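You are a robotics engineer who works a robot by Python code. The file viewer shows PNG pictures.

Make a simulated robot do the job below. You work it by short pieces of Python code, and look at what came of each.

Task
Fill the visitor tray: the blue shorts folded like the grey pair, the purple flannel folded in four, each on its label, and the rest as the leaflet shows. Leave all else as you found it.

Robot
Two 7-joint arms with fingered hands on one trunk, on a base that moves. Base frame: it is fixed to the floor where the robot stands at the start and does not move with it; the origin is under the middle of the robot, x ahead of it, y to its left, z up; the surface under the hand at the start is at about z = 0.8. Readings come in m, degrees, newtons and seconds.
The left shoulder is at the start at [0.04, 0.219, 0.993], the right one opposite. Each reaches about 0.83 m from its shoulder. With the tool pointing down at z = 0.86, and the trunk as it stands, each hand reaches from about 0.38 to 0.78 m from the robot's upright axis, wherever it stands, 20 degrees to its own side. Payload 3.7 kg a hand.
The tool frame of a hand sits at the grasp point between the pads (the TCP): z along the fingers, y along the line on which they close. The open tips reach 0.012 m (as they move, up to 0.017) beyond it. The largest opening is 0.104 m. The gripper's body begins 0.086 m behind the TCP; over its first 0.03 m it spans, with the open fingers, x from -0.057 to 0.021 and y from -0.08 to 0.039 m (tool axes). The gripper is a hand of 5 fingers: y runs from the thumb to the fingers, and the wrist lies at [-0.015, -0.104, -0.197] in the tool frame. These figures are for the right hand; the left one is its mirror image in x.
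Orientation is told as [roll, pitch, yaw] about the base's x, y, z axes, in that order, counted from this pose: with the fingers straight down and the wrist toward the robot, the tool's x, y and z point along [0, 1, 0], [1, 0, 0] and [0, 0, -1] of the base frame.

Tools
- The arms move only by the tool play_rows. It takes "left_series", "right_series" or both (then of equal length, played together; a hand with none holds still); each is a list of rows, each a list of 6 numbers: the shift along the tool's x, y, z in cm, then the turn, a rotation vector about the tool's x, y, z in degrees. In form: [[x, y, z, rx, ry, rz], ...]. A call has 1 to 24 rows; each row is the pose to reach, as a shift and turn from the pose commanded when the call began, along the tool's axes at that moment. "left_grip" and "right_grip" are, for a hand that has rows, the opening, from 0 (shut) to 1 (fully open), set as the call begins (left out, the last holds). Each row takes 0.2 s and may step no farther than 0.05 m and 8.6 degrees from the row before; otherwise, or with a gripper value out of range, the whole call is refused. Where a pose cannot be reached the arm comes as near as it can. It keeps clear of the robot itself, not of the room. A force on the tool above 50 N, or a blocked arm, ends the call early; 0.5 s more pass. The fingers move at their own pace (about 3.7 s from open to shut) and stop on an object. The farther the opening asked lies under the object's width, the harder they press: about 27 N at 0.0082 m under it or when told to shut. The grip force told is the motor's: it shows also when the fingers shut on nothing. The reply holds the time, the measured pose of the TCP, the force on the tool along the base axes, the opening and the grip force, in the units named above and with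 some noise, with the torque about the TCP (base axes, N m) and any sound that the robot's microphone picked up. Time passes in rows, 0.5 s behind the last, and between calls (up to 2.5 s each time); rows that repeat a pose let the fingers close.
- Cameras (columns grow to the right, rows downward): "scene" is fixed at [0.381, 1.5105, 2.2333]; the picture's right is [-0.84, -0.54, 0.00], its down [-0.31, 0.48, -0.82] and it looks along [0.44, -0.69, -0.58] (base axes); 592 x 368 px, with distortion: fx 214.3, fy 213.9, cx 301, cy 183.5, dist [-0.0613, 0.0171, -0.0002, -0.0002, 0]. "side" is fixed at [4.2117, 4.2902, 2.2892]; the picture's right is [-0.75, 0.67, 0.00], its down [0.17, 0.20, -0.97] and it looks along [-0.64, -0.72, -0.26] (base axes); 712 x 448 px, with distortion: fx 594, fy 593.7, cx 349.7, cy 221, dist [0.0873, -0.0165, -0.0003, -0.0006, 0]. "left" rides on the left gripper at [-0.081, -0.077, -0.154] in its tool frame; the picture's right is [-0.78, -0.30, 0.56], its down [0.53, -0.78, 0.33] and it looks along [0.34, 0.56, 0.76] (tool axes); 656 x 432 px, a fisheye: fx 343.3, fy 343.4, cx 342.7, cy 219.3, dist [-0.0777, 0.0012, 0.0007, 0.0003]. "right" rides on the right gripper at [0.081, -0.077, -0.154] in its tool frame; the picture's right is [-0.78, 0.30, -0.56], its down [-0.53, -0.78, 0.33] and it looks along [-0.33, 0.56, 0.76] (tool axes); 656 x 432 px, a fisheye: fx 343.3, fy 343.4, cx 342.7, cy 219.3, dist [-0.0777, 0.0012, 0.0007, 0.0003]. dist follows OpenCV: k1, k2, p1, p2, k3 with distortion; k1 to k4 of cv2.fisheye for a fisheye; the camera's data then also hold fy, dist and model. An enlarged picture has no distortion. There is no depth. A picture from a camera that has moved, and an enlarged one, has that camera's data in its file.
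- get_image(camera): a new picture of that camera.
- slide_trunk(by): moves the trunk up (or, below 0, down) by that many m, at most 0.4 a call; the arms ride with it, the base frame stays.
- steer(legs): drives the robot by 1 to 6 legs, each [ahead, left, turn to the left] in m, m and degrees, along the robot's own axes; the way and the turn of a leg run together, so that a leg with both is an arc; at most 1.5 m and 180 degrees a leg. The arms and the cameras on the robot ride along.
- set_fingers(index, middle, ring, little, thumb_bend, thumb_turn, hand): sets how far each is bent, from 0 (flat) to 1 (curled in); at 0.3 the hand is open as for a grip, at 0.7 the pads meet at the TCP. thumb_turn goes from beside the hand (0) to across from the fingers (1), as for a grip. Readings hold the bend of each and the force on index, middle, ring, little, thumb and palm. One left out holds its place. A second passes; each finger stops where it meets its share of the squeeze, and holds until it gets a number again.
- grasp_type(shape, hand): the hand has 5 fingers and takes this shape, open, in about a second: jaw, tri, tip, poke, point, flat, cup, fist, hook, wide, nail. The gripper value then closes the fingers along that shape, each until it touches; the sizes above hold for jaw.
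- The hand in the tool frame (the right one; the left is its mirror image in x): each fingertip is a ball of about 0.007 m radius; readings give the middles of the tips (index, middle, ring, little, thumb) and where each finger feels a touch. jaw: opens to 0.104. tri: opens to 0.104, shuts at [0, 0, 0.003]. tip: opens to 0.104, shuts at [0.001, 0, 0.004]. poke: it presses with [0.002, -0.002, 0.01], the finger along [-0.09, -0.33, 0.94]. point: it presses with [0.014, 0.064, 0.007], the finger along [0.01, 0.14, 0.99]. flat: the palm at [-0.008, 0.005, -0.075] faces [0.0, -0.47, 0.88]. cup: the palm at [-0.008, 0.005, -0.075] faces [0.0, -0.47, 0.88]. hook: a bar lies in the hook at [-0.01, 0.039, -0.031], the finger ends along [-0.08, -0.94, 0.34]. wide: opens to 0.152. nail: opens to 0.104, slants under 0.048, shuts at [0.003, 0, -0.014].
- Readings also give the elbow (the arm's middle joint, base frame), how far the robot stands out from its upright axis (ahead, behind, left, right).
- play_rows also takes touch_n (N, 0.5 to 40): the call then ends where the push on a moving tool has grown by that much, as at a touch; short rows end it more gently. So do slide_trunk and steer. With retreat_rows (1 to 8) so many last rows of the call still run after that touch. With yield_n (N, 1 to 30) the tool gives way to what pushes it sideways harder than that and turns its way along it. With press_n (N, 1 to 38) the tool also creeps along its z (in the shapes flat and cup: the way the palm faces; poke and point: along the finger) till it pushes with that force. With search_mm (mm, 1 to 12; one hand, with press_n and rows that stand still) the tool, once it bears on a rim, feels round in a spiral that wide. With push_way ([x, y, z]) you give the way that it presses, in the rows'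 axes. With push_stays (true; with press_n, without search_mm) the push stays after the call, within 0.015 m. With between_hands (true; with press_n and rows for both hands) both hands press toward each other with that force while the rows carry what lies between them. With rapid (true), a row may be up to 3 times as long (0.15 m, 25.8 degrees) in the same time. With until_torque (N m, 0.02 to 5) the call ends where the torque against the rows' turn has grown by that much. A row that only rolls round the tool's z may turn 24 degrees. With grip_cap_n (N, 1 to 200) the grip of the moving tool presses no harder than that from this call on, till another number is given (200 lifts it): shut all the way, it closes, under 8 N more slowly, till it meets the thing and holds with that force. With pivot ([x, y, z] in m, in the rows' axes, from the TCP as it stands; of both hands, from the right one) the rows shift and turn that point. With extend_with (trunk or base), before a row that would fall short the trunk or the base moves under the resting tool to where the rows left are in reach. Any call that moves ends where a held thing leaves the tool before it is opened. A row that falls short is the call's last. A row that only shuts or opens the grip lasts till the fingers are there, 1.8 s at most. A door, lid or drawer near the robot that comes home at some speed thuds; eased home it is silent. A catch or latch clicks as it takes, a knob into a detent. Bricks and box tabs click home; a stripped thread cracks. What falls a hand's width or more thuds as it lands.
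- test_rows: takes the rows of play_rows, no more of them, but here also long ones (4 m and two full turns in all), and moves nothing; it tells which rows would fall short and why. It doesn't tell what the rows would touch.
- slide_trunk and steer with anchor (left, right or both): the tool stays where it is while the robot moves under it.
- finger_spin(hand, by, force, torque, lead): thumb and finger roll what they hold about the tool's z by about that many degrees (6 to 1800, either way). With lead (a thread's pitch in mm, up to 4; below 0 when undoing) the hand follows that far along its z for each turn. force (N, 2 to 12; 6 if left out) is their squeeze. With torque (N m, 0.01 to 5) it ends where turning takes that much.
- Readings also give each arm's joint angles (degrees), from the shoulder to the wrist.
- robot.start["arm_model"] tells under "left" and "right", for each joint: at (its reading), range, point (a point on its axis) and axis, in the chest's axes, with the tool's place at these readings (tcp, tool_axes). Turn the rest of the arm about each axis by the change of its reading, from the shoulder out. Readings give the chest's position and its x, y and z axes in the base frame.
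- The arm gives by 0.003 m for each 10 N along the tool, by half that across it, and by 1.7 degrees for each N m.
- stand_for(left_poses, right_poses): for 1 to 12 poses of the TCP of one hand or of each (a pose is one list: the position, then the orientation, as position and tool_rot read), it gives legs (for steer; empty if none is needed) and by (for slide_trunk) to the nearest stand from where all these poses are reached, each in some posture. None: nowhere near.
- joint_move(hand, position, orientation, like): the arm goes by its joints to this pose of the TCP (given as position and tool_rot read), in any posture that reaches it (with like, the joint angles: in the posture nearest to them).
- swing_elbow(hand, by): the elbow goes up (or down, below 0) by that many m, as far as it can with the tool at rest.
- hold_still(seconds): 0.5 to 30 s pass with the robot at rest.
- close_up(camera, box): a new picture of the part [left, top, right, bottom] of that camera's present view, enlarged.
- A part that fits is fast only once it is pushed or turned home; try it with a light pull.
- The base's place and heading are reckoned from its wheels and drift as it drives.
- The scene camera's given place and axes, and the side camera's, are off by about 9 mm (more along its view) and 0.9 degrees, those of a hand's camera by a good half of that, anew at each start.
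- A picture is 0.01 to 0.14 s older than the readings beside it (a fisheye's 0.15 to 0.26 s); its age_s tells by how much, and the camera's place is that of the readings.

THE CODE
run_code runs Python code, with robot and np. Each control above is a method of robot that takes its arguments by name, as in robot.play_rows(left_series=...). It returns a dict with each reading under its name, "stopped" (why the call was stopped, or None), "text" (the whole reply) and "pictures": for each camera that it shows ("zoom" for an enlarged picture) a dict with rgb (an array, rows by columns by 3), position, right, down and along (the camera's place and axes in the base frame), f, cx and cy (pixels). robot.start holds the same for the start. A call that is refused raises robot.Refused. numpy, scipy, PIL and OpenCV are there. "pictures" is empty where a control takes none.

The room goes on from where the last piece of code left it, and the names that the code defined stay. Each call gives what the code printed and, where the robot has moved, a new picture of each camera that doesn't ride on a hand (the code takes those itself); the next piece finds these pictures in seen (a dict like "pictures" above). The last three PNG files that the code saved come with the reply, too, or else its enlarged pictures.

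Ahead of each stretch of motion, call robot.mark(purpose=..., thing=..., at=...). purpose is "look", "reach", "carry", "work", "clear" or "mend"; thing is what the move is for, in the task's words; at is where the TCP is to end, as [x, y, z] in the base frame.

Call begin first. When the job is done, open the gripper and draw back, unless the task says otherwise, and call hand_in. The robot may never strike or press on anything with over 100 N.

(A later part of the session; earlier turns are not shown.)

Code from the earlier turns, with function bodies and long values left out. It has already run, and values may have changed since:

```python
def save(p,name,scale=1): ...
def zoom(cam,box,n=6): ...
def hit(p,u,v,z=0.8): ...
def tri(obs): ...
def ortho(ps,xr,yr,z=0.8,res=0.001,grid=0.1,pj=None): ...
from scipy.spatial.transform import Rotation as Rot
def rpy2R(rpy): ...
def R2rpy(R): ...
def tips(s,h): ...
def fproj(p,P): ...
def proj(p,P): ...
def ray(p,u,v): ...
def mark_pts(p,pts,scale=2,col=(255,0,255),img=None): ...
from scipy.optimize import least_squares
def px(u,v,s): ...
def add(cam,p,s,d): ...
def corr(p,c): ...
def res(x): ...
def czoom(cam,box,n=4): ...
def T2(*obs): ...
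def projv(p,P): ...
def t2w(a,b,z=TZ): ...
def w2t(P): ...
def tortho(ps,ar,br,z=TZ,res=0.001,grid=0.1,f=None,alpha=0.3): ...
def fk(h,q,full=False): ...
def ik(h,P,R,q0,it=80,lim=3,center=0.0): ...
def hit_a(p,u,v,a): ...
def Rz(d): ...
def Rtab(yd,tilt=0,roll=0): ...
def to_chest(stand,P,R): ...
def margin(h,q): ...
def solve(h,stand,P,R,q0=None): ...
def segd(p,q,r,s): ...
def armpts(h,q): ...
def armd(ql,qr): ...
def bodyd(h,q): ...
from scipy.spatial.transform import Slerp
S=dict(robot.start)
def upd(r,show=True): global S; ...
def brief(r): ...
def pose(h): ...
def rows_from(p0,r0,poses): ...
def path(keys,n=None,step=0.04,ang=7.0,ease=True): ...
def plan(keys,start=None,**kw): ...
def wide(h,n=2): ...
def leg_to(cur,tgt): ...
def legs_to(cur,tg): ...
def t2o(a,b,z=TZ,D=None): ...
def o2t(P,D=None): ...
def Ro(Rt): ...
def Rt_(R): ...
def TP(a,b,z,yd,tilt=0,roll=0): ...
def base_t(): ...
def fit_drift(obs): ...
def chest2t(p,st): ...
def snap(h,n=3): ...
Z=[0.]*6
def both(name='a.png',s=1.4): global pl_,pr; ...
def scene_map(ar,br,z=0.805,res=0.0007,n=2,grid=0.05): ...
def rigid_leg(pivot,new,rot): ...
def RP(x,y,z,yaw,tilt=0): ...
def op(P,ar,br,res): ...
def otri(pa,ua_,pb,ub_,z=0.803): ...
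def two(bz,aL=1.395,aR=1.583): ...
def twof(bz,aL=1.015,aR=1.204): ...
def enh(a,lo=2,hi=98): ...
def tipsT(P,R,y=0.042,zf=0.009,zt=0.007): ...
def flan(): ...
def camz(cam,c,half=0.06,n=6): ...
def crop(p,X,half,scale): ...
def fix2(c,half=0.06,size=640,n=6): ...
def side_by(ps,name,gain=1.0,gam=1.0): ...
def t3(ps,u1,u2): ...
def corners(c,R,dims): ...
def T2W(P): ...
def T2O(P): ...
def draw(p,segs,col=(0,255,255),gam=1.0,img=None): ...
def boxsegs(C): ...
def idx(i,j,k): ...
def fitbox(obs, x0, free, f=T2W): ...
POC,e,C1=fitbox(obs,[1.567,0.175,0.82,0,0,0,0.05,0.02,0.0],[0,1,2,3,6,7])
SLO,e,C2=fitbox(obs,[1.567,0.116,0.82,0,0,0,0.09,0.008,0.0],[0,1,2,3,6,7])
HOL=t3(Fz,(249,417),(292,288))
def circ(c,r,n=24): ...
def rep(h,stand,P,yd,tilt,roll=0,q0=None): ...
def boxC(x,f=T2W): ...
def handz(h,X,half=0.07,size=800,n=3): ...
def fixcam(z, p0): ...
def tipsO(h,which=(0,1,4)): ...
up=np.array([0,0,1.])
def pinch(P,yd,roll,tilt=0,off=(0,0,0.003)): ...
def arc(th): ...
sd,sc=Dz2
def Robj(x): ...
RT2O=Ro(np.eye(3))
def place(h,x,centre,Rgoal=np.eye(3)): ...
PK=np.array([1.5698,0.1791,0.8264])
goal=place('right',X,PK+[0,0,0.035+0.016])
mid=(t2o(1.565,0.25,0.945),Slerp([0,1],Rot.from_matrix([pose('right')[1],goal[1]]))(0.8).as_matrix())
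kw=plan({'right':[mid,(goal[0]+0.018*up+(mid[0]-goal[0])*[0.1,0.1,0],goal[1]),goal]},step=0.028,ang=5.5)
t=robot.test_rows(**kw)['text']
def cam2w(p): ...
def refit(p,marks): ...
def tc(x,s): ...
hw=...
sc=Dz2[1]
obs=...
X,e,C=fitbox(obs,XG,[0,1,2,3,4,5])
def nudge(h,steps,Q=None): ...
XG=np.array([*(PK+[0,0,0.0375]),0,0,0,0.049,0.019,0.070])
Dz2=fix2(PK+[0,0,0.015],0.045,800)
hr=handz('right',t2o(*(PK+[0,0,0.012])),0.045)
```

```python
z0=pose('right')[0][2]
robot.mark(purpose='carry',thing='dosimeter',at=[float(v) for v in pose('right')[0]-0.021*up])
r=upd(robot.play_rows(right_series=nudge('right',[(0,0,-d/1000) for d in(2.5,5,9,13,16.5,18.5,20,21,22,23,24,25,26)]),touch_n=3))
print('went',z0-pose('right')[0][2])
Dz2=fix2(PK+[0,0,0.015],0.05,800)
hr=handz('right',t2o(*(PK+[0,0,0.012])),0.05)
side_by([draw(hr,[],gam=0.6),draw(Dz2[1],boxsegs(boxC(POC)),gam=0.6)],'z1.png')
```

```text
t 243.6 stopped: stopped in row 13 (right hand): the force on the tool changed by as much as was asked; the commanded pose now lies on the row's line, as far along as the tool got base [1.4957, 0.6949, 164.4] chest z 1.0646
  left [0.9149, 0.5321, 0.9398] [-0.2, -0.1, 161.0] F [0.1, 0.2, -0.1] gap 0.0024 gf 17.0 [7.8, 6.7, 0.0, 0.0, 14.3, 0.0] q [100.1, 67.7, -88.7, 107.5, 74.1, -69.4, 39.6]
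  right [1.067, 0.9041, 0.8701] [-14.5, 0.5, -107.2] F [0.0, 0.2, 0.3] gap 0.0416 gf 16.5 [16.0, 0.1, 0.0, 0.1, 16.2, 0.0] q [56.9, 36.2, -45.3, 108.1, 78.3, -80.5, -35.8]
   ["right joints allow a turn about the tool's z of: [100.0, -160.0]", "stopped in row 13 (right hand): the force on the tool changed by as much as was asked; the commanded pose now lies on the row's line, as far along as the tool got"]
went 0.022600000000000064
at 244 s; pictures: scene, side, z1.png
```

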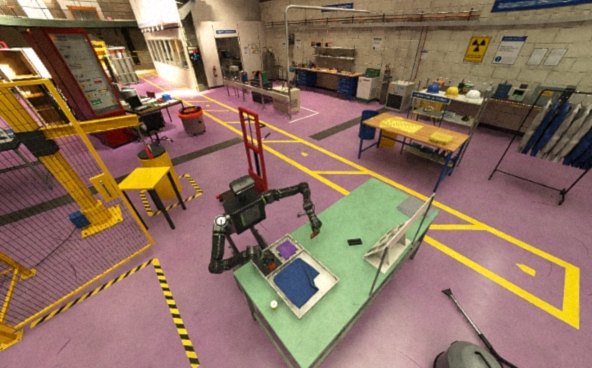

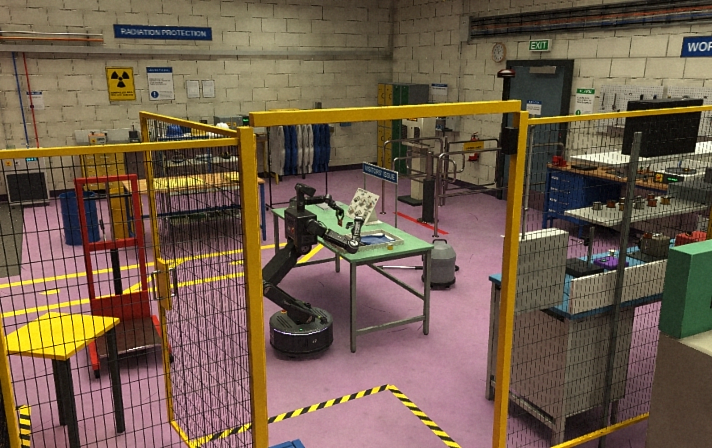

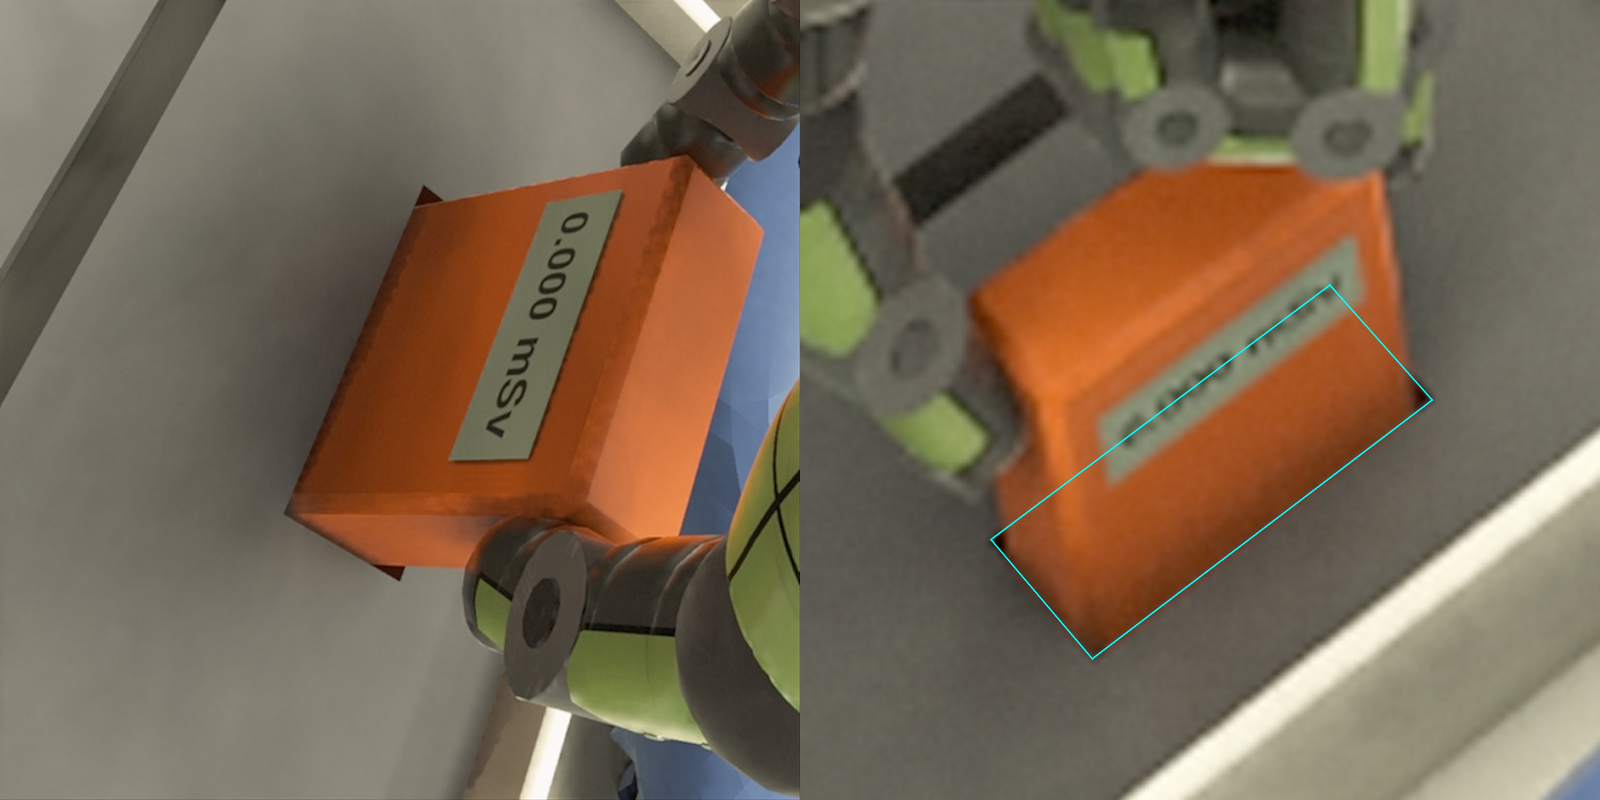

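```python
p,R=pose('right');c=o2t(p)
kr=[(p+0.035*up,R),TP(1.60,0.22,0.94,165,0,-8),TP(1.68,0.33,0.93,130,0,0),TP(1.717,0.404,0.895,112,0,0)]
pr_=path([(p,R)]+kr,step=0.03,ang=6.5);n=len(pr_)
kl=[TP(1.36,0.14,0.935,89,0),TP(1.52,0.12,0.92,90,0),TP(1.566,0.119,0.9075,90,0)]
pl2=path([pose('left')]+kl,step=0.032,ang=6.5);print(n,len(pl2))
lag=5;N=max(n,len(pl2)+lag)
pr_=path([(p,R)]+kr,n=N,step=0.03,ang=6.5);pl2=[pose('left')]*lag+path([pose('left')]+kl,n=N-lag,step=0.032,ang=6.5)
print(N,np.round([np.linalg.norm(a[0]-b[0]) for a,b in zip(pr_,pl2)],2))
kw=dict(right_series=[Z]+rows_from(p,R,pr_),left_series=[Z]+rows_from(*pose('left'),pl2))
t=robot.test_rows(**kw)['text'];print(t[:200])
if t.startswith('every row') and N<24:
    robot.mark(purpose='carry',thing='visitor badge',at=[float(v) for v in t2o(1.57,0.122,0.858)])
    r=upd(robot.play_rows(**kw,right_grip=0.62))
    print(o2t(np.array(S['right_elbow'])),o2t(np.array(S['left_elbow'])))
    SK=np.array([1.570,0.122,0.8264])
    Bz2=fix2(SK+[0,0,0.04],0.075,800);side_by([draw(p,boxsegs(boxC(SLO)),gam=0.7) for p in Bz2],'z1.png')
    hl=handz('left',t2o(*(SK+[0,0,0.03])),0.075);save(draw(hl,[],gam=0.6),'z3.png')
```

```text
14 15
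20 [0.41 0.4  0.4  0.41 0.42 0.41 0.4  0.38 0.37 0.36 0.35 0.34 0.33 0.33 0.32 0.32 0.32 0.32 0.32 0.32]
every row is in reach
left fingertips at the last pose, as now bent (base frame): [[1.122, 0.895, 0.903], [1.118, 0.876, 0.904], [1.123, 0.859, 0.973], [1.121, 0.847, 0.978], [1.135, 0.881, 0.904]]
ri
t 248.9 stopped: None base [1.4957, 0.6949, 164.4] chest z 1.0649
  left [1.1264, 0.884, 0.9067] [0.1, -0.3, 163.3] F [-0.3, 0.2, -0.4] gap 0.0014 gf 17.1 [7.5, 7.9, 0.1, 0.0, 15.4, 0.0] q [99.8, 4.1, -91.0, 109.1, 62.8, -95.5, 102.9]
  right [0.8964, 1.1101, 0.8944] [0.1, -0.1, -174.7] F [0.7, 0.6, -0.1] gap 0.0664 gf 0.1 [0.0, 0.0, 0.0, 0.1, 0.0, 0.0] q [74.3, 27.0, -44.8, 55.3, 58.0, -73.6, -4.9]
   ["left joints allow a turn about the tool's z of: [220.0, -100.0]", "right joints allow a turn about the tool's z of: [90.0, -30.0]"]
[1.8354 0.0383 1.0009] [1.2624 0.0618 1.1191]
at 249 s; pictures: scene, side, z1.png, z3.png
```

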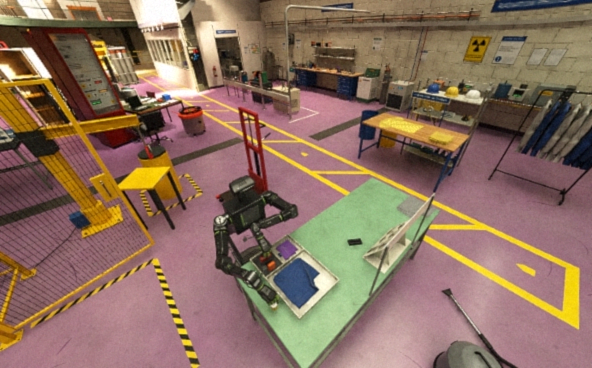

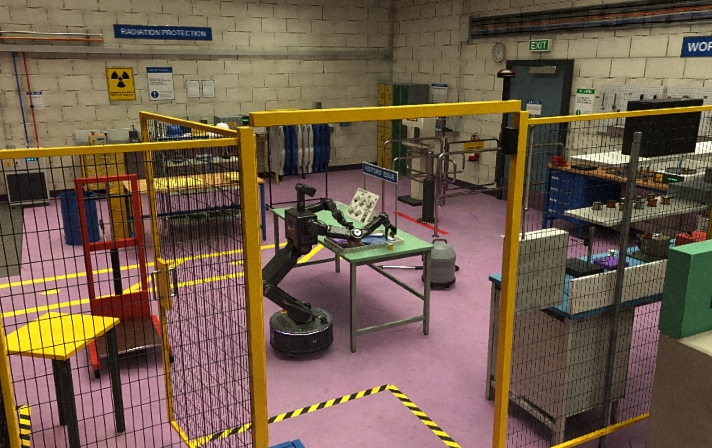

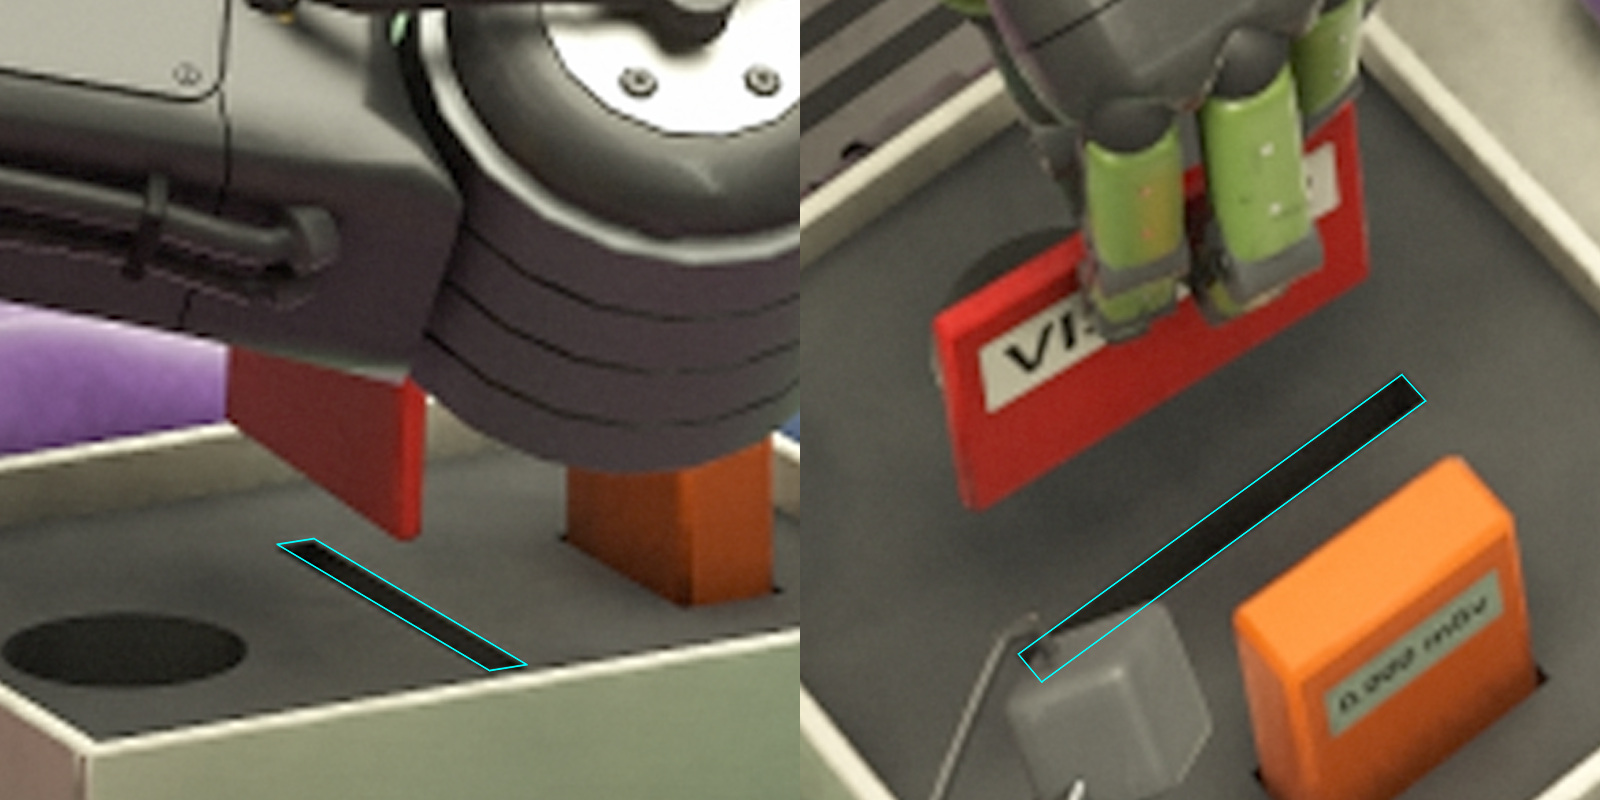

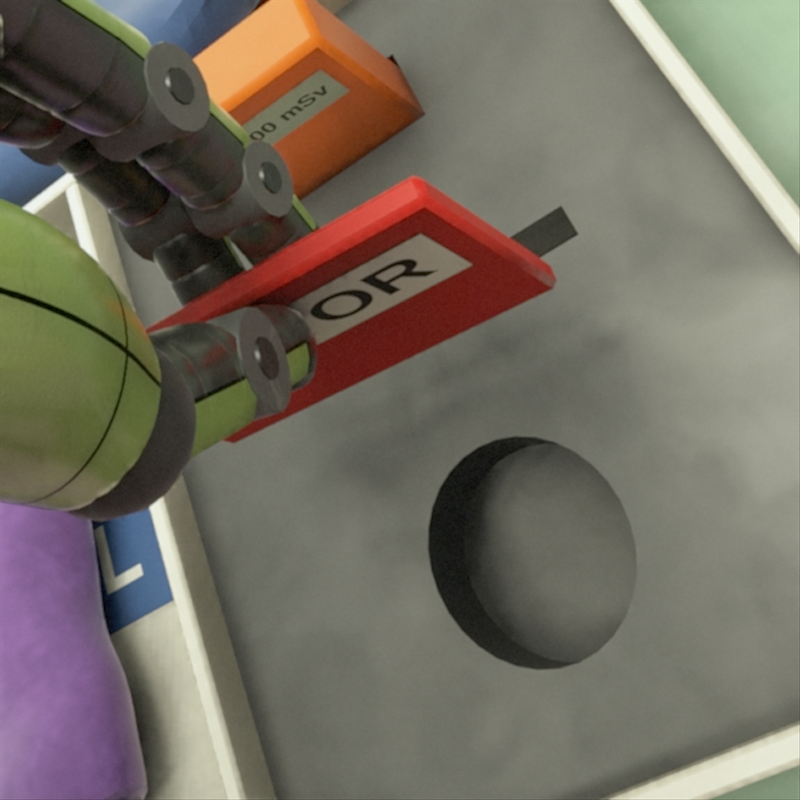

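```python
sd,sc=Bz2
obs=[(sd,(-1,-1,-1),(225,418)),(sd,(1,-1,-1),(393,541)),(sd,(1,1,-1),(422,538)),(sc,(1,-1,1),(131,318)),(sc,(1,1,1),(146,334)),(sc,(1,1,-1),(177,513)),(sc,(1,-1,-1),(162,498)),(sc,(-1,1,-1),(573,272)),(sc,(-1,1,1),(553,98))]
X,e,C=fitbox(obs,[1.57,0.11,0.885,0,0,0,0.085,0.005,0.054],[0,1,2,3,4,5,6,8]);print(np.round(X,4),e)
print('foot',np.round(X[:3]+Robj(X)@[0,0,-X[8]/2]-SK,4),o2t(pose('left')[0]))
side_by([draw(p,boxsegs(C),gam=0.7) for p in Bz2],'z2.png')
hw=cam2w(hl);cs=T2W(circ(HOL[0],0.0225));csg=list(zip(cs[:-1],cs[1:]))
save(draw(hw,boxsegs(C)+boxsegs(boxC(SLO))+boxsegs(boxC(POC))+csg,gam=0.6),'z3.png')
```

```text
[ 1.5677  0.1079  0.8817 -4.9987 -2.7204 -0.6527  0.0855  0.005   0.058 ] [-0.   0.1  0.3 -0.2 -0.4 -0.   0.2 -0.1 -0.2  0.6 -0.2  0.3  0.2 -0.6  0.1  0.4 -0.1 -0.4]
foot [-0.0021 -0.0155  0.0264] [1.5674 0.1192 0.9067]
at 249 s; pictures: z2.png, z3.png
```

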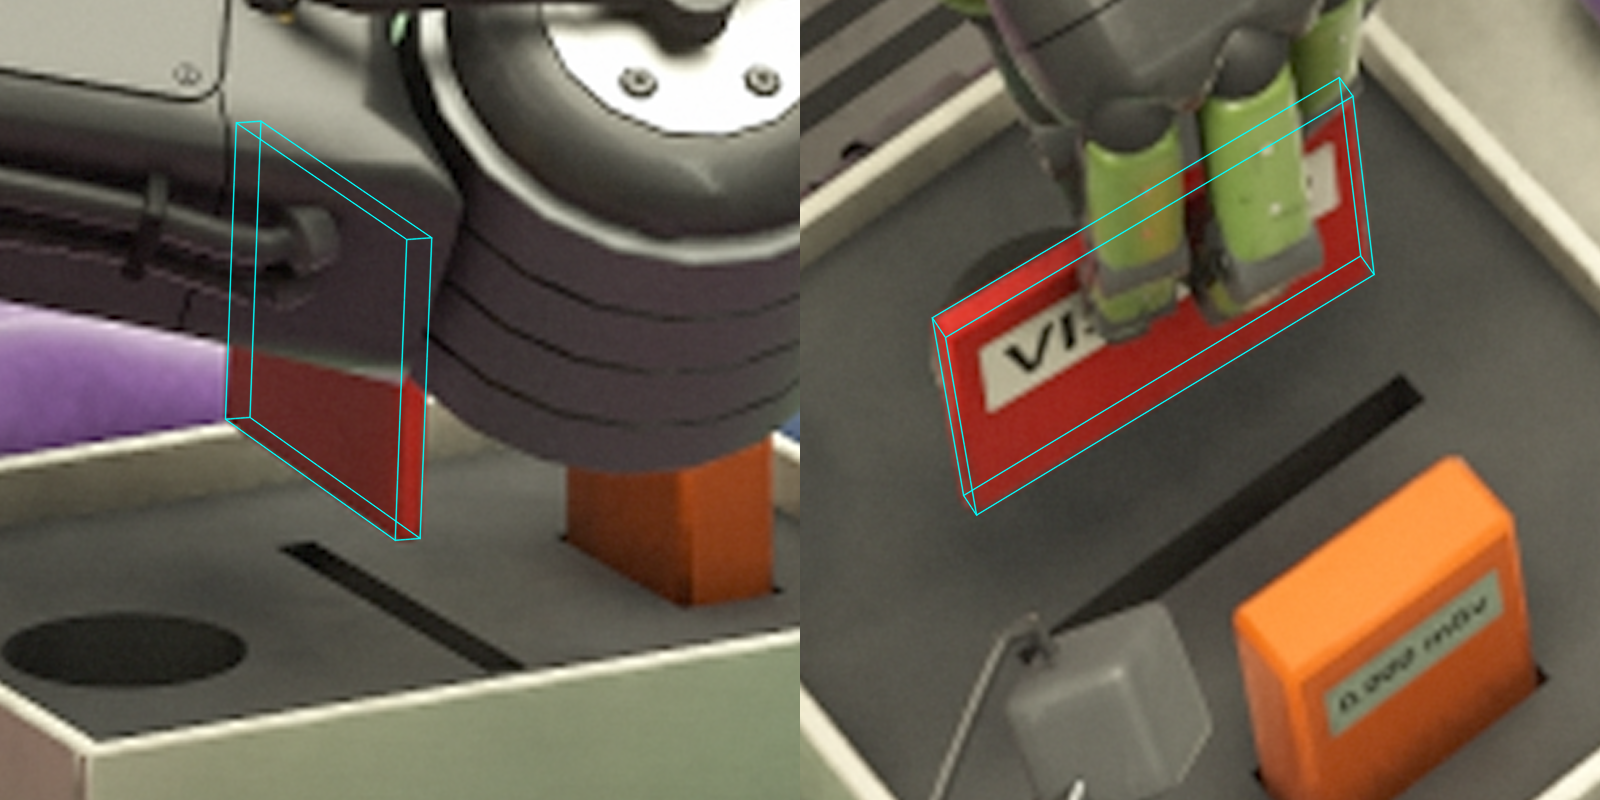

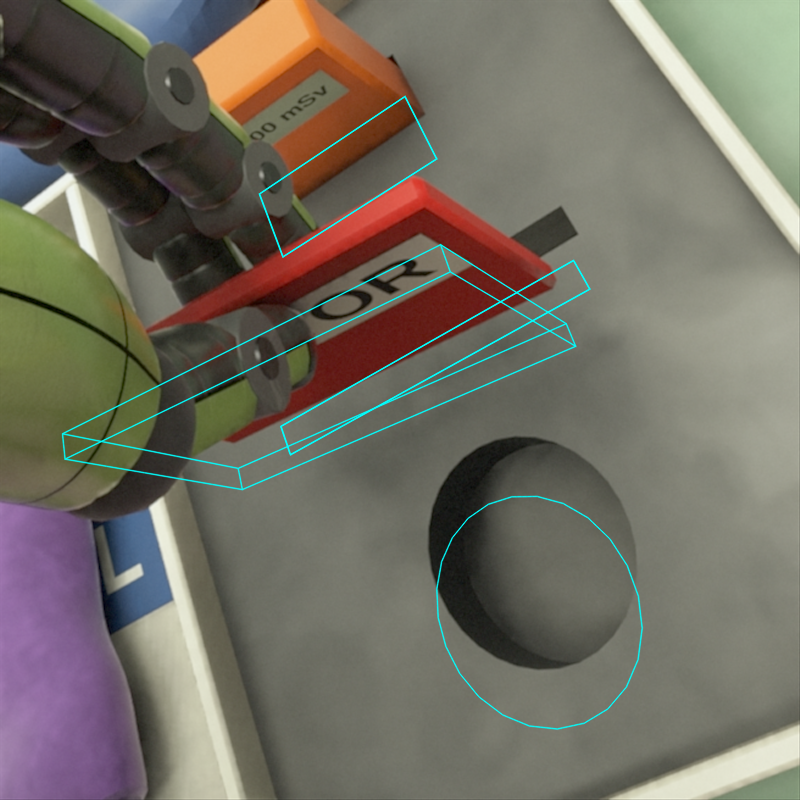

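```python
goal=place('left',X,SK+[0,0,X[8]/2+0.005])
p,R=pose('left')
mid=(goal[0]+0.009*up+(p-goal[0])*[0.15,0.15,0],goal[1])
kw=plan({'left':[mid,goal]},step=0.009,ang=2.5);print(len(kw['left_series']),o2t(goal[0]))
robot.mark(purpose='carry',thing='visitor badge',at=[float(v) for v in goal[0]-0.025*up])
r=upd(robot.play_rows(**kw))
XB=np.array([*(SK+[0,0,X[8]/2+0.005]),0,0,0,0.0855,0.005,X[8]])
Bz2=fix2(SK+[0,0,0.02],0.06,800);side_by([draw(p,boxsegs(boxC(XB)),gam=0.7) for p in Bz2],'z1.png')
hl=handz('left',t2o(*(SK+[0,0.01,0.015])),0.06);save(draw(hl,[],gam=0.6),'z3.png')
```

```text
5 [1.569  0.132  0.8859]
t 250.4 stopped: None base [1.4957, 0.6949, 164.4] chest z 1.0647
  left [1.1146, 0.8895, 0.8858] [0.5, -2.8, 168.5] F [-0.2, 0.2, 0.0] gap 0.0008 gf 17.0 [7.6, 7.4, 0.1, 0.0, 14.7, 0.0] q [98.7, 1.5, -94.9, 106.5, 59.4, -96.6, 108.4]
  right [0.8968, 1.1098, 0.8945] [0.3, -0.1, -174.5] F [-0.1, 0.3, -0.3] gap 0.0664 gf 0.0 [0.0, 0.0, 0.0, 0.0, 0.0, 0.0] q [74.3, 26.9, -44.7, 55.2, 58.3, -73.7, -5.1]
   ["left joints allow a turn about the tool's z of: [230.0, -90.0]"]
at 250 s; pictures: scene, side, z1.png, z3.png
```

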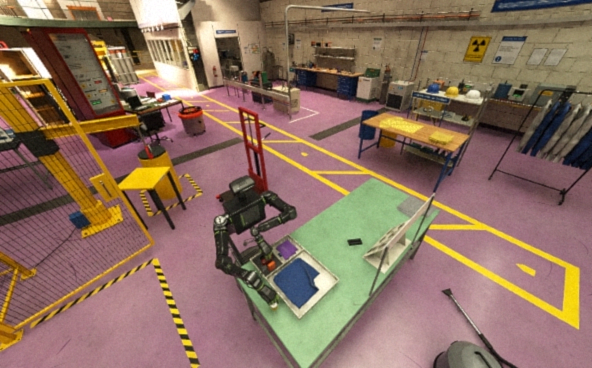

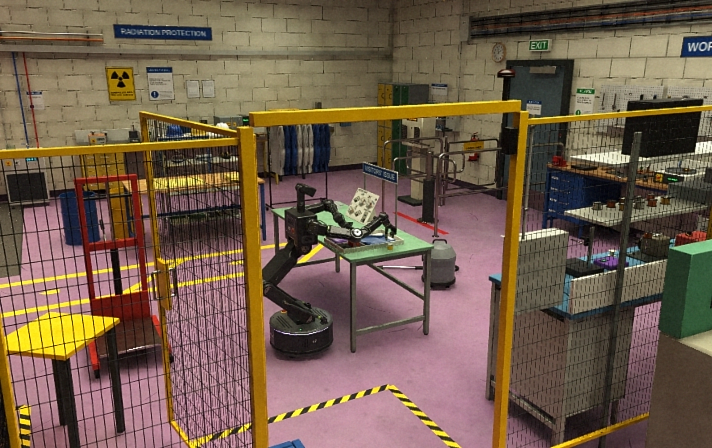

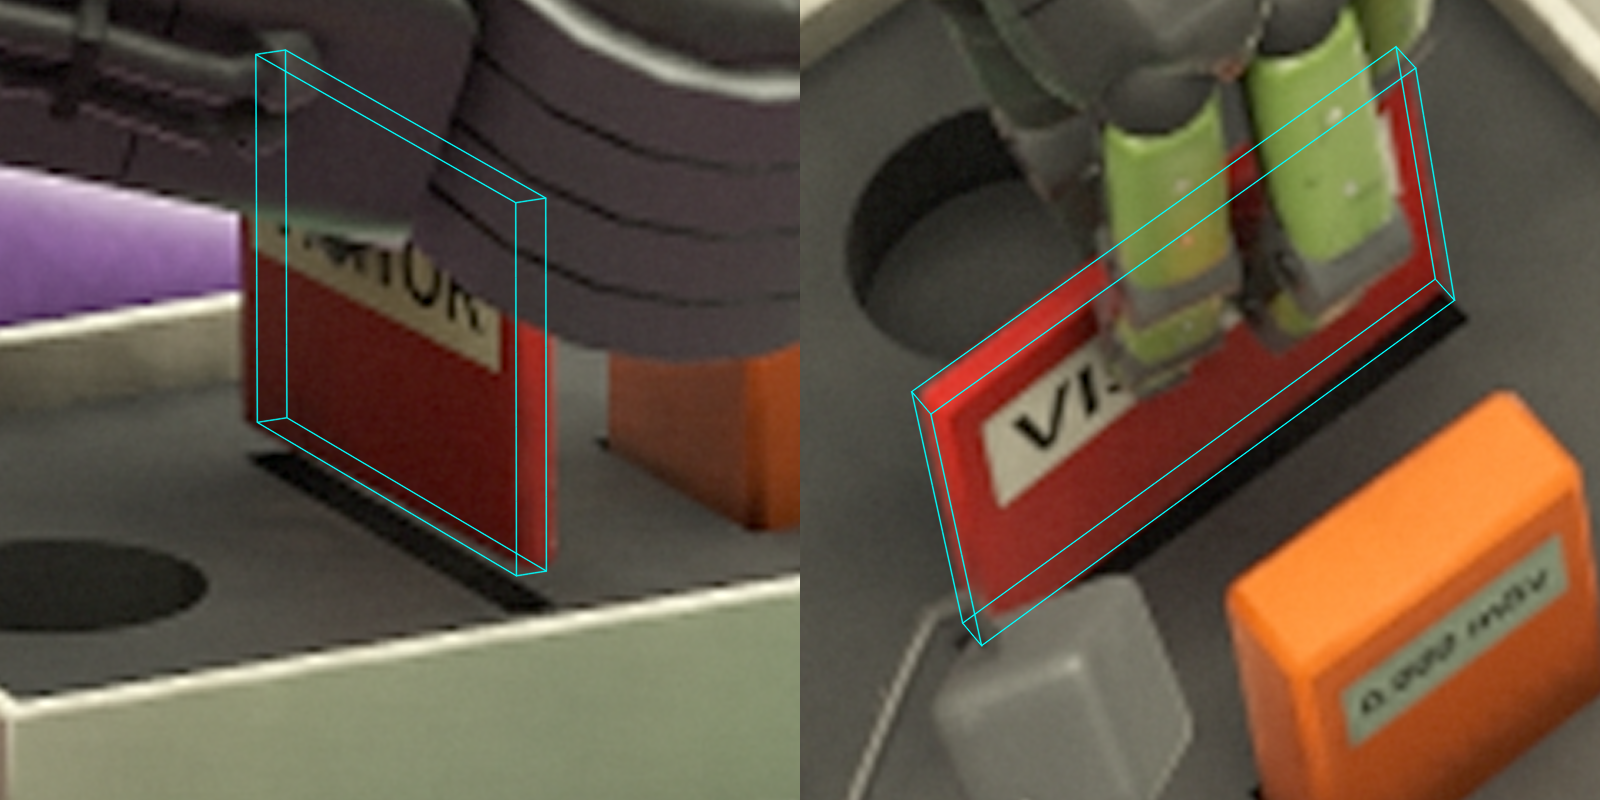

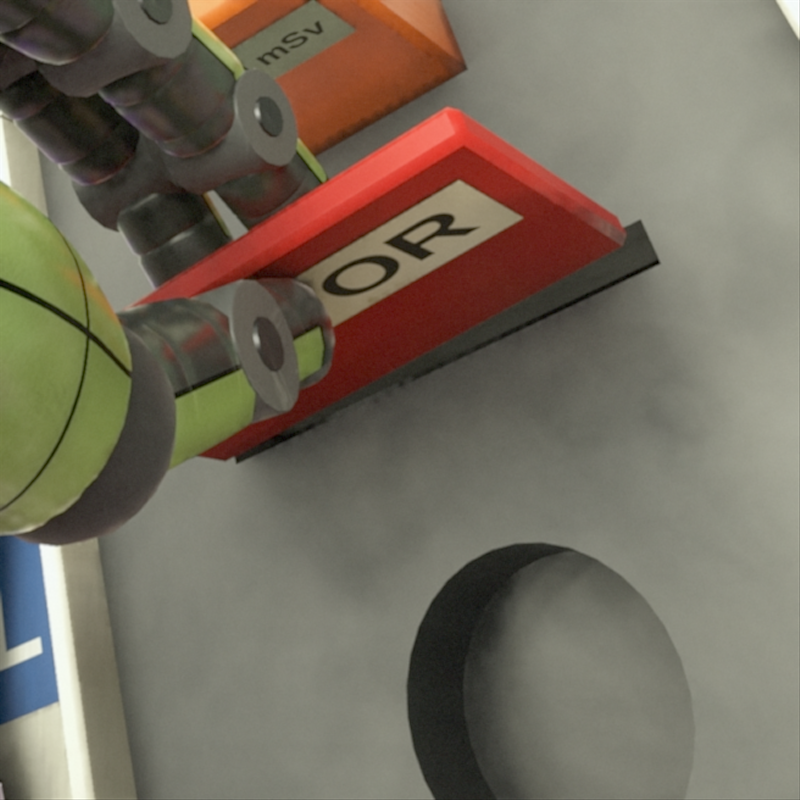

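```python
sd,sc=Bz2
def refit(p,marks,ps=(12,12,5),pa=(0.5,0.5,2.0)):
    def mk(v):
        q=dict(p);q['position']=p['position']+v[:3]*1e-3;Q=Rot.from_rotvec(np.radians(v[3:])).as_matrix()
        for k in('right','down','along'): q[k]=Q@p[k]
        return q
    def res(v):
        q=mk(v);return np.concatenate([np.concatenate([(proj(q,t2w(*P))-uv)*((t2w(*P)-q['position'])@q['along'])/q['f']*1000/0.25 for P,uv in marks]),v[:3]/ps,v[3:]/pa])
    s=least_squares(res,np.zeros(6));print('cam fix',np.round(s.x,2),np.round(s.fun[:-6]*0.25,2));return mk(s.x)
hw=refit(cam2w(hl),[(tc(SLO,(1,1,1)),(641,220)),(tc(SLO,(1,-1,1)),(661,263)),(tc(SLO,(-1,-1,1)),(237,463)),(tc(POC,(1,-1,1)),(467,69))])
o1=[(sd,(-1,-1,-1),(244,421)),(sd,(1,-1,-1),(524,568)),(sd,(1,1,-1),(556,563)),(sc,(1,-1,1),(112,394)),(sc,(1,1,1),(131,414)),(sc,(-1,1,-1),(645,290))]
o2=[(hw,(1,-1,-1),(626,245)),(hw,(-1,-1,-1),(226,461)),(hw,(1,-1,1),(468,135)),(hw,(1,1,1),(453,104))]
for ob in(o1,o1+o2):
    X,e,C=fitbox(ob,XB,[0,1,2,3,4,5]+([6,8] if len(ob)>6 else []));print(np.round(X,4),e)
    print('foot',np.round(X[:3]+Robj(X)@[0,0,-X[8]/2]-SK,4))
side_by([draw(p,boxsegs(C)+boxsegs(boxC(SLO)),gam=0.6) for p in Bz2],'z2.png')
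save(draw(hw,boxsegs(C)+boxsegs(boxC(SLO))+boxsegs(boxC(POC))+csg,gam=0.6),'z3.png')
```

```text
cam fix [ 9.81 -8.39 -4.22 -0.12 -0.09 -1.18] [ 0.11  0.1  -0.03 -0.08 -0.01 -0.06 -0.06  0.05]
[ 1.5703  0.1214  0.8612  2.365   0.5026 -0.1472  0.0855  0.005   0.058 ] [ 0.2 -0.1  0.2  0.2 -0.2  0.1 -0.  -0.2  0.2  0.  -0.2 -0.1]
foot [ 0.0004 -0.0004  0.0058]
[1.5698 0.1213 0.8612 2.8591 1.2446 0.4161 0.0841 0.005  0.0585] [ 0.1 -0.2  0.1  0.3 -0.4  0.2  0.8 -0.8  1.  -0.6 -0.1 -0.4  0.4 -0.5  0.1 -0.2  0.6 -0.2  0.7 -0.2]
foot [-0.0005 -0.0001  0.0056]
at 250 s; pictures: z2.png, z3.png
```

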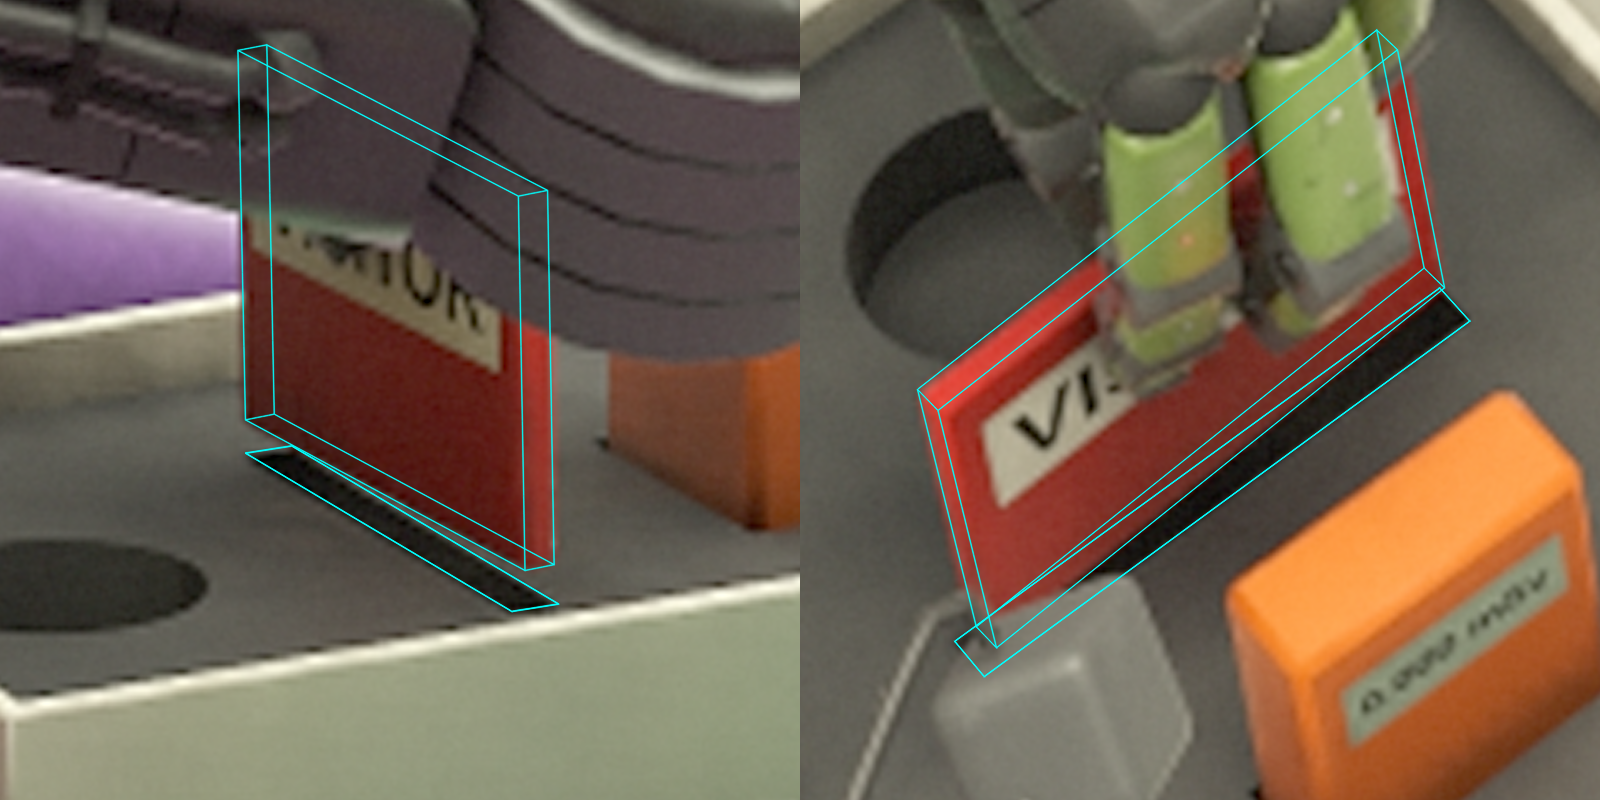

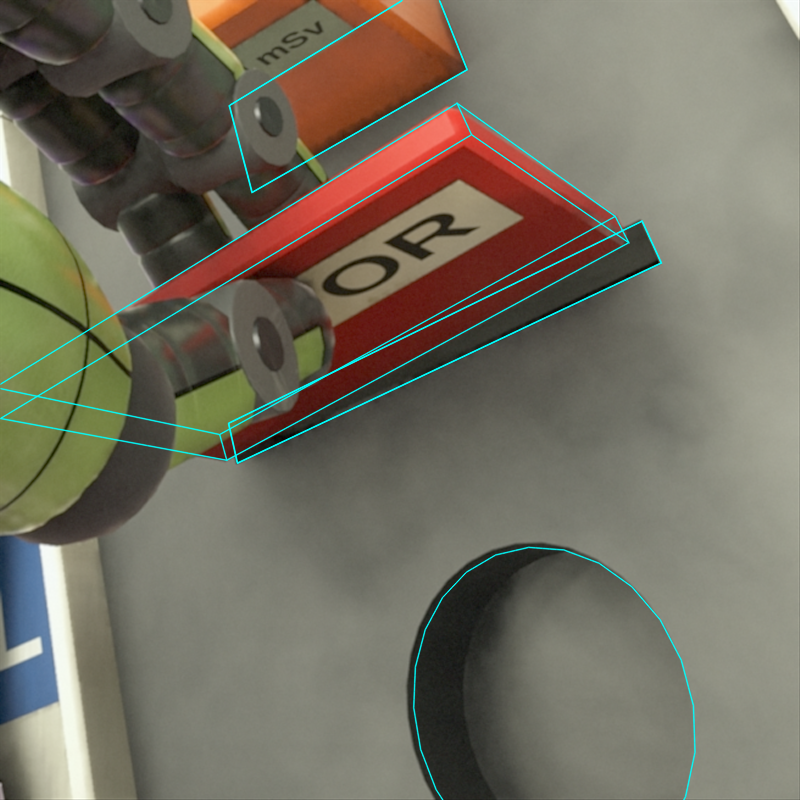

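```python
X[3:6]=[2.6,0.8,0.1];X[:2]=SK[:2]+[0,-0.0002]-(Robj(X)@[0,0,-X[8]/2])[:2]
goal=place('left',X,SK+[0,0,X[8]/2+0.0017])
kw=plan({'left':[goal]},n=2);print(kw)
robot.mark(purpose='carry',thing='visitor badge',at=[float(v) for v in goal[0]-0.021*up])
r=upd(robot.play_rows(**kw))
XB=np.array([*(SK+[0,0,X[8]/2+0.0017]),0,0,0,0.0845,0.005,X[8]])
Bz2=fix2(SK+[0,0,0.012],0.052,800);side_by([draw(p,boxsegs(boxC(XB)),gam=0.6) for p in Bz2],'z1.png')
hl=handz('left',t2o(*(SK+[0,0.01,0.015])),0.055);save(draw(hl,[],gam=0.6),'z3.png')
```

```text
{'left_series': [[-0.02447079773308489, 0.03680750961280091, 0.20283654597528875, 0.39107346716228936, -0.08782561806913886, 1.3010487494629972], [-0.0489415954661589, 0.0736150192255996, 0.4056730919505775, 0.7821469343245631, -0.17565123613827502, 2.602097498925942]]}
t 251.1 stopped: None base [1.4957, 0.6949, 164.4] chest z 1.0647
  left [1.114, 0.8898, 0.8816] [0.6, -2.1, 165.9] F [-0.3, 0.1, 0.0] gap 0.0008 gf 17.7 [7.5, 7.3, 0.1, 0.1, 14.8, 0.0] q [98.2, 2.4, -95.1, 106.9, 58.9, -94.6, 105.9]
  right [0.8966, 1.1098, 0.8945] [0.3, -0.1, -174.5] F [-0.1, 0.0, -0.5] gap 0.0664 gf 0.0 [0.0, 0.0, 0.1, 0.0, 0.1, 0.0] q [74.4, 26.9, -44.7, 55.2, 58.3, -73.7, -5.1]
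   ["left joints allow a turn about the tool's z of: [220.0, -90.0]"]
at 251 s; pictures: scene, side, z1.png, z3.png
```

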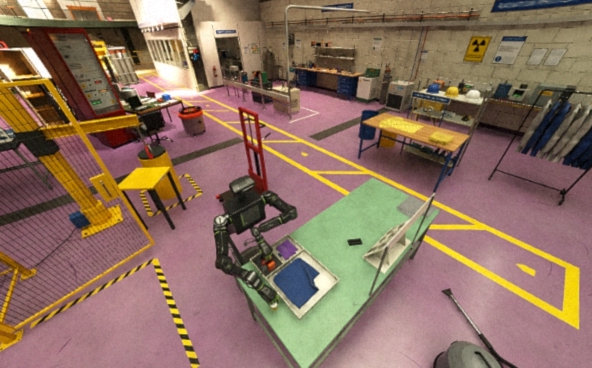

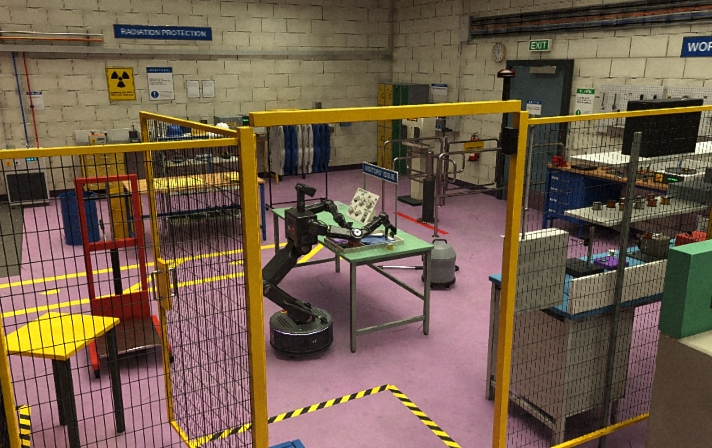

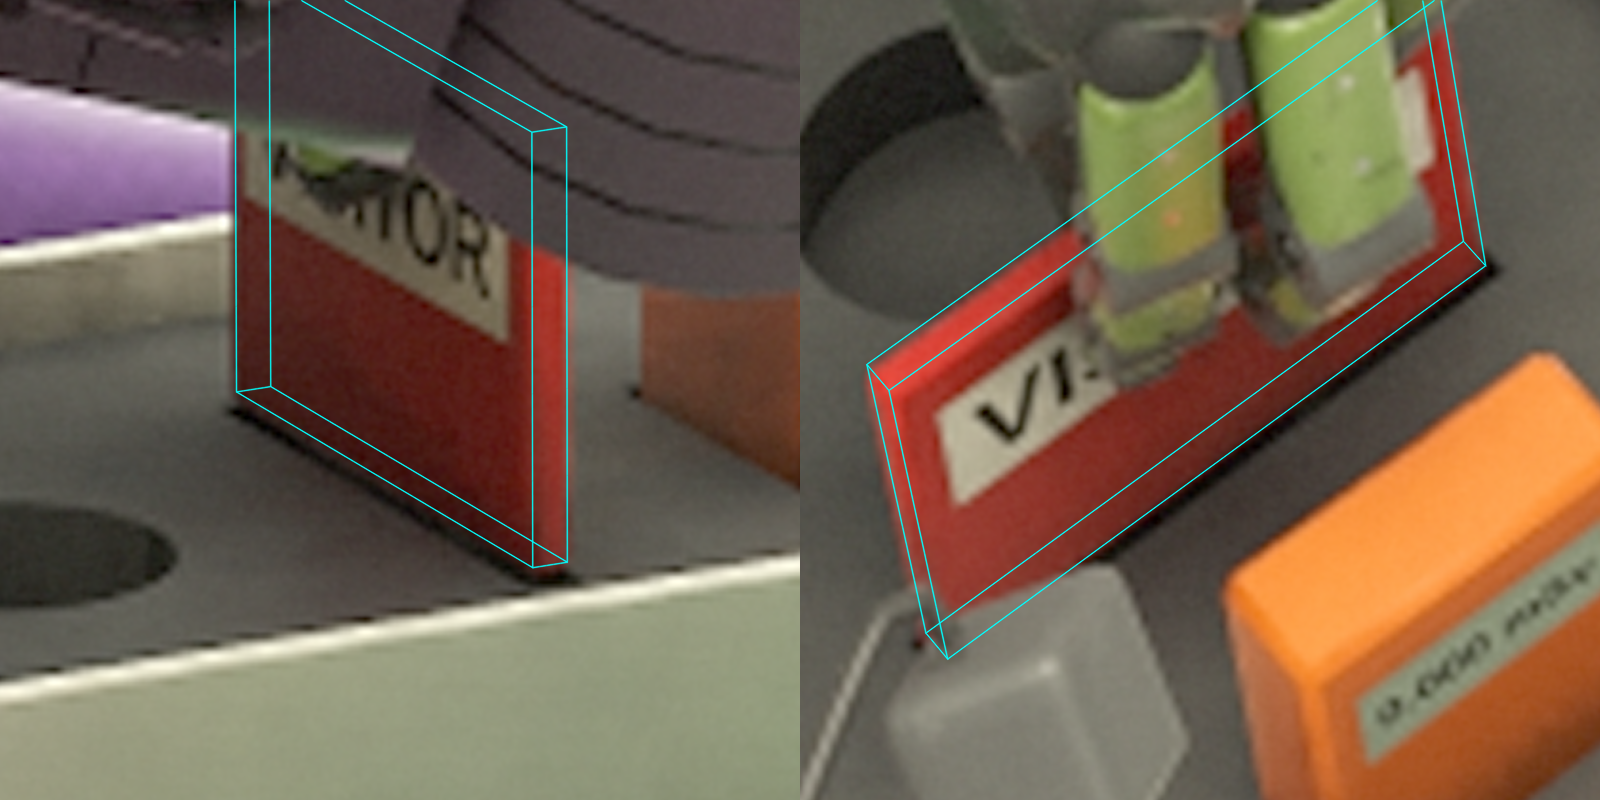

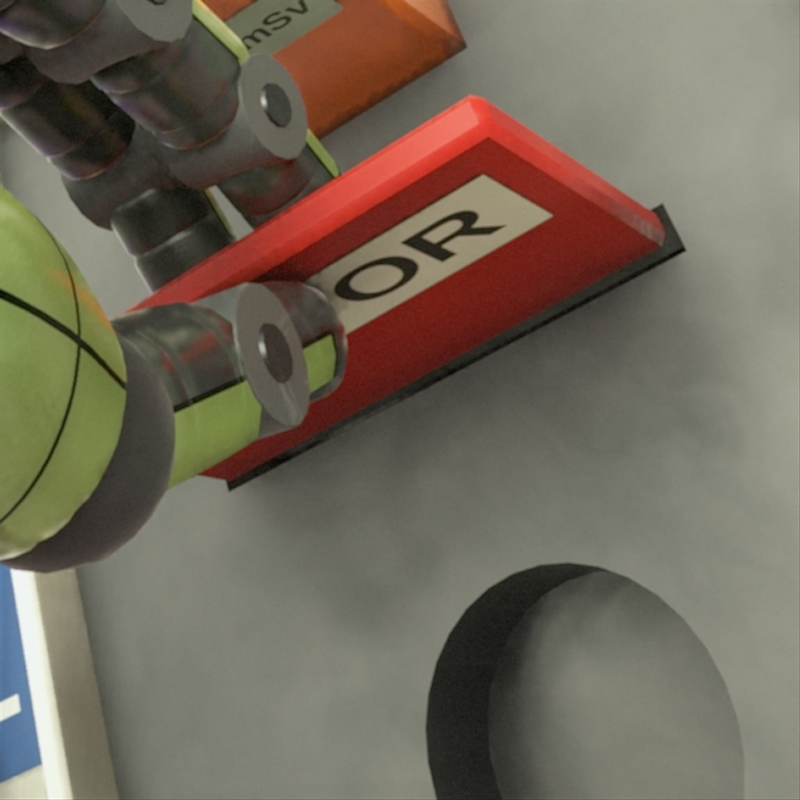

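```python
z0=pose('left')[0][2]
robot.mark(purpose='carry',thing='visitor badge',at=[float(v) for v in pose('left')[0]-0.021*up])
r=upd(robot.play_rows(left_series=nudge('left',[(0.0002,-0.0002,-d/1000) for d in(2,4.5,8,12,16,18.5,20,21,22,23,24,25,26)]),touch_n=3))
print('went',z0-pose('left')[0][2])
Bz2=fix2(SK+[0,0.015,0.02],0.07,800);side_by([draw(p,boxsegs(boxC(SLO)),gam=0.6) for p in Bz2],'z1.png')
hl=handz('left',t2o(*(SK+[0,0.025,0.025])),0.07);save(draw(hl,[],gam=0.6),'z3.png')
```

```text
t 254.0 stopped: stopped in row 12 (left hand): the force on the tool changed by as much as was asked; the commanded pose now lies on the row's line, as far along as the tool got base [1.4957, 0.6949, 164.4] chest z 1.0647
  left [1.1144, 0.89, 0.8604] [0.5, -2.1, 165.9] F [-0.4, 0.0, 0.8] gap 0.0011 gf 16.0 [7.8, 7.4, 0.1, 0.0, 15.4, 0.0] q [96.0, 2.2, -97.1, 106.9, 56.3, -93.7, 107.1]
  right [0.8966, 1.1098, 0.8944] [0.3, -0.1, -174.5] F [-0.3, 0.1, -0.5] gap 0.0664 gf 0.1 [0.0, 0.0, 0.0, 0.0, 0.0, 0.1] q [74.4, 26.9, -44.7, 55.1, 58.3, -73.7, -5.2]
   ["left joints allow a turn about the tool's z of: [240.0, -90.0]", "stopped in row 12 (left hand): the force on the tool changed by as much as was asked; the commanded pose now lies on the row's line, as far along as the tool got"]
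went 0.021199999999999997
at 254 s; pictures: scene, side, z1.png, z3.png
```

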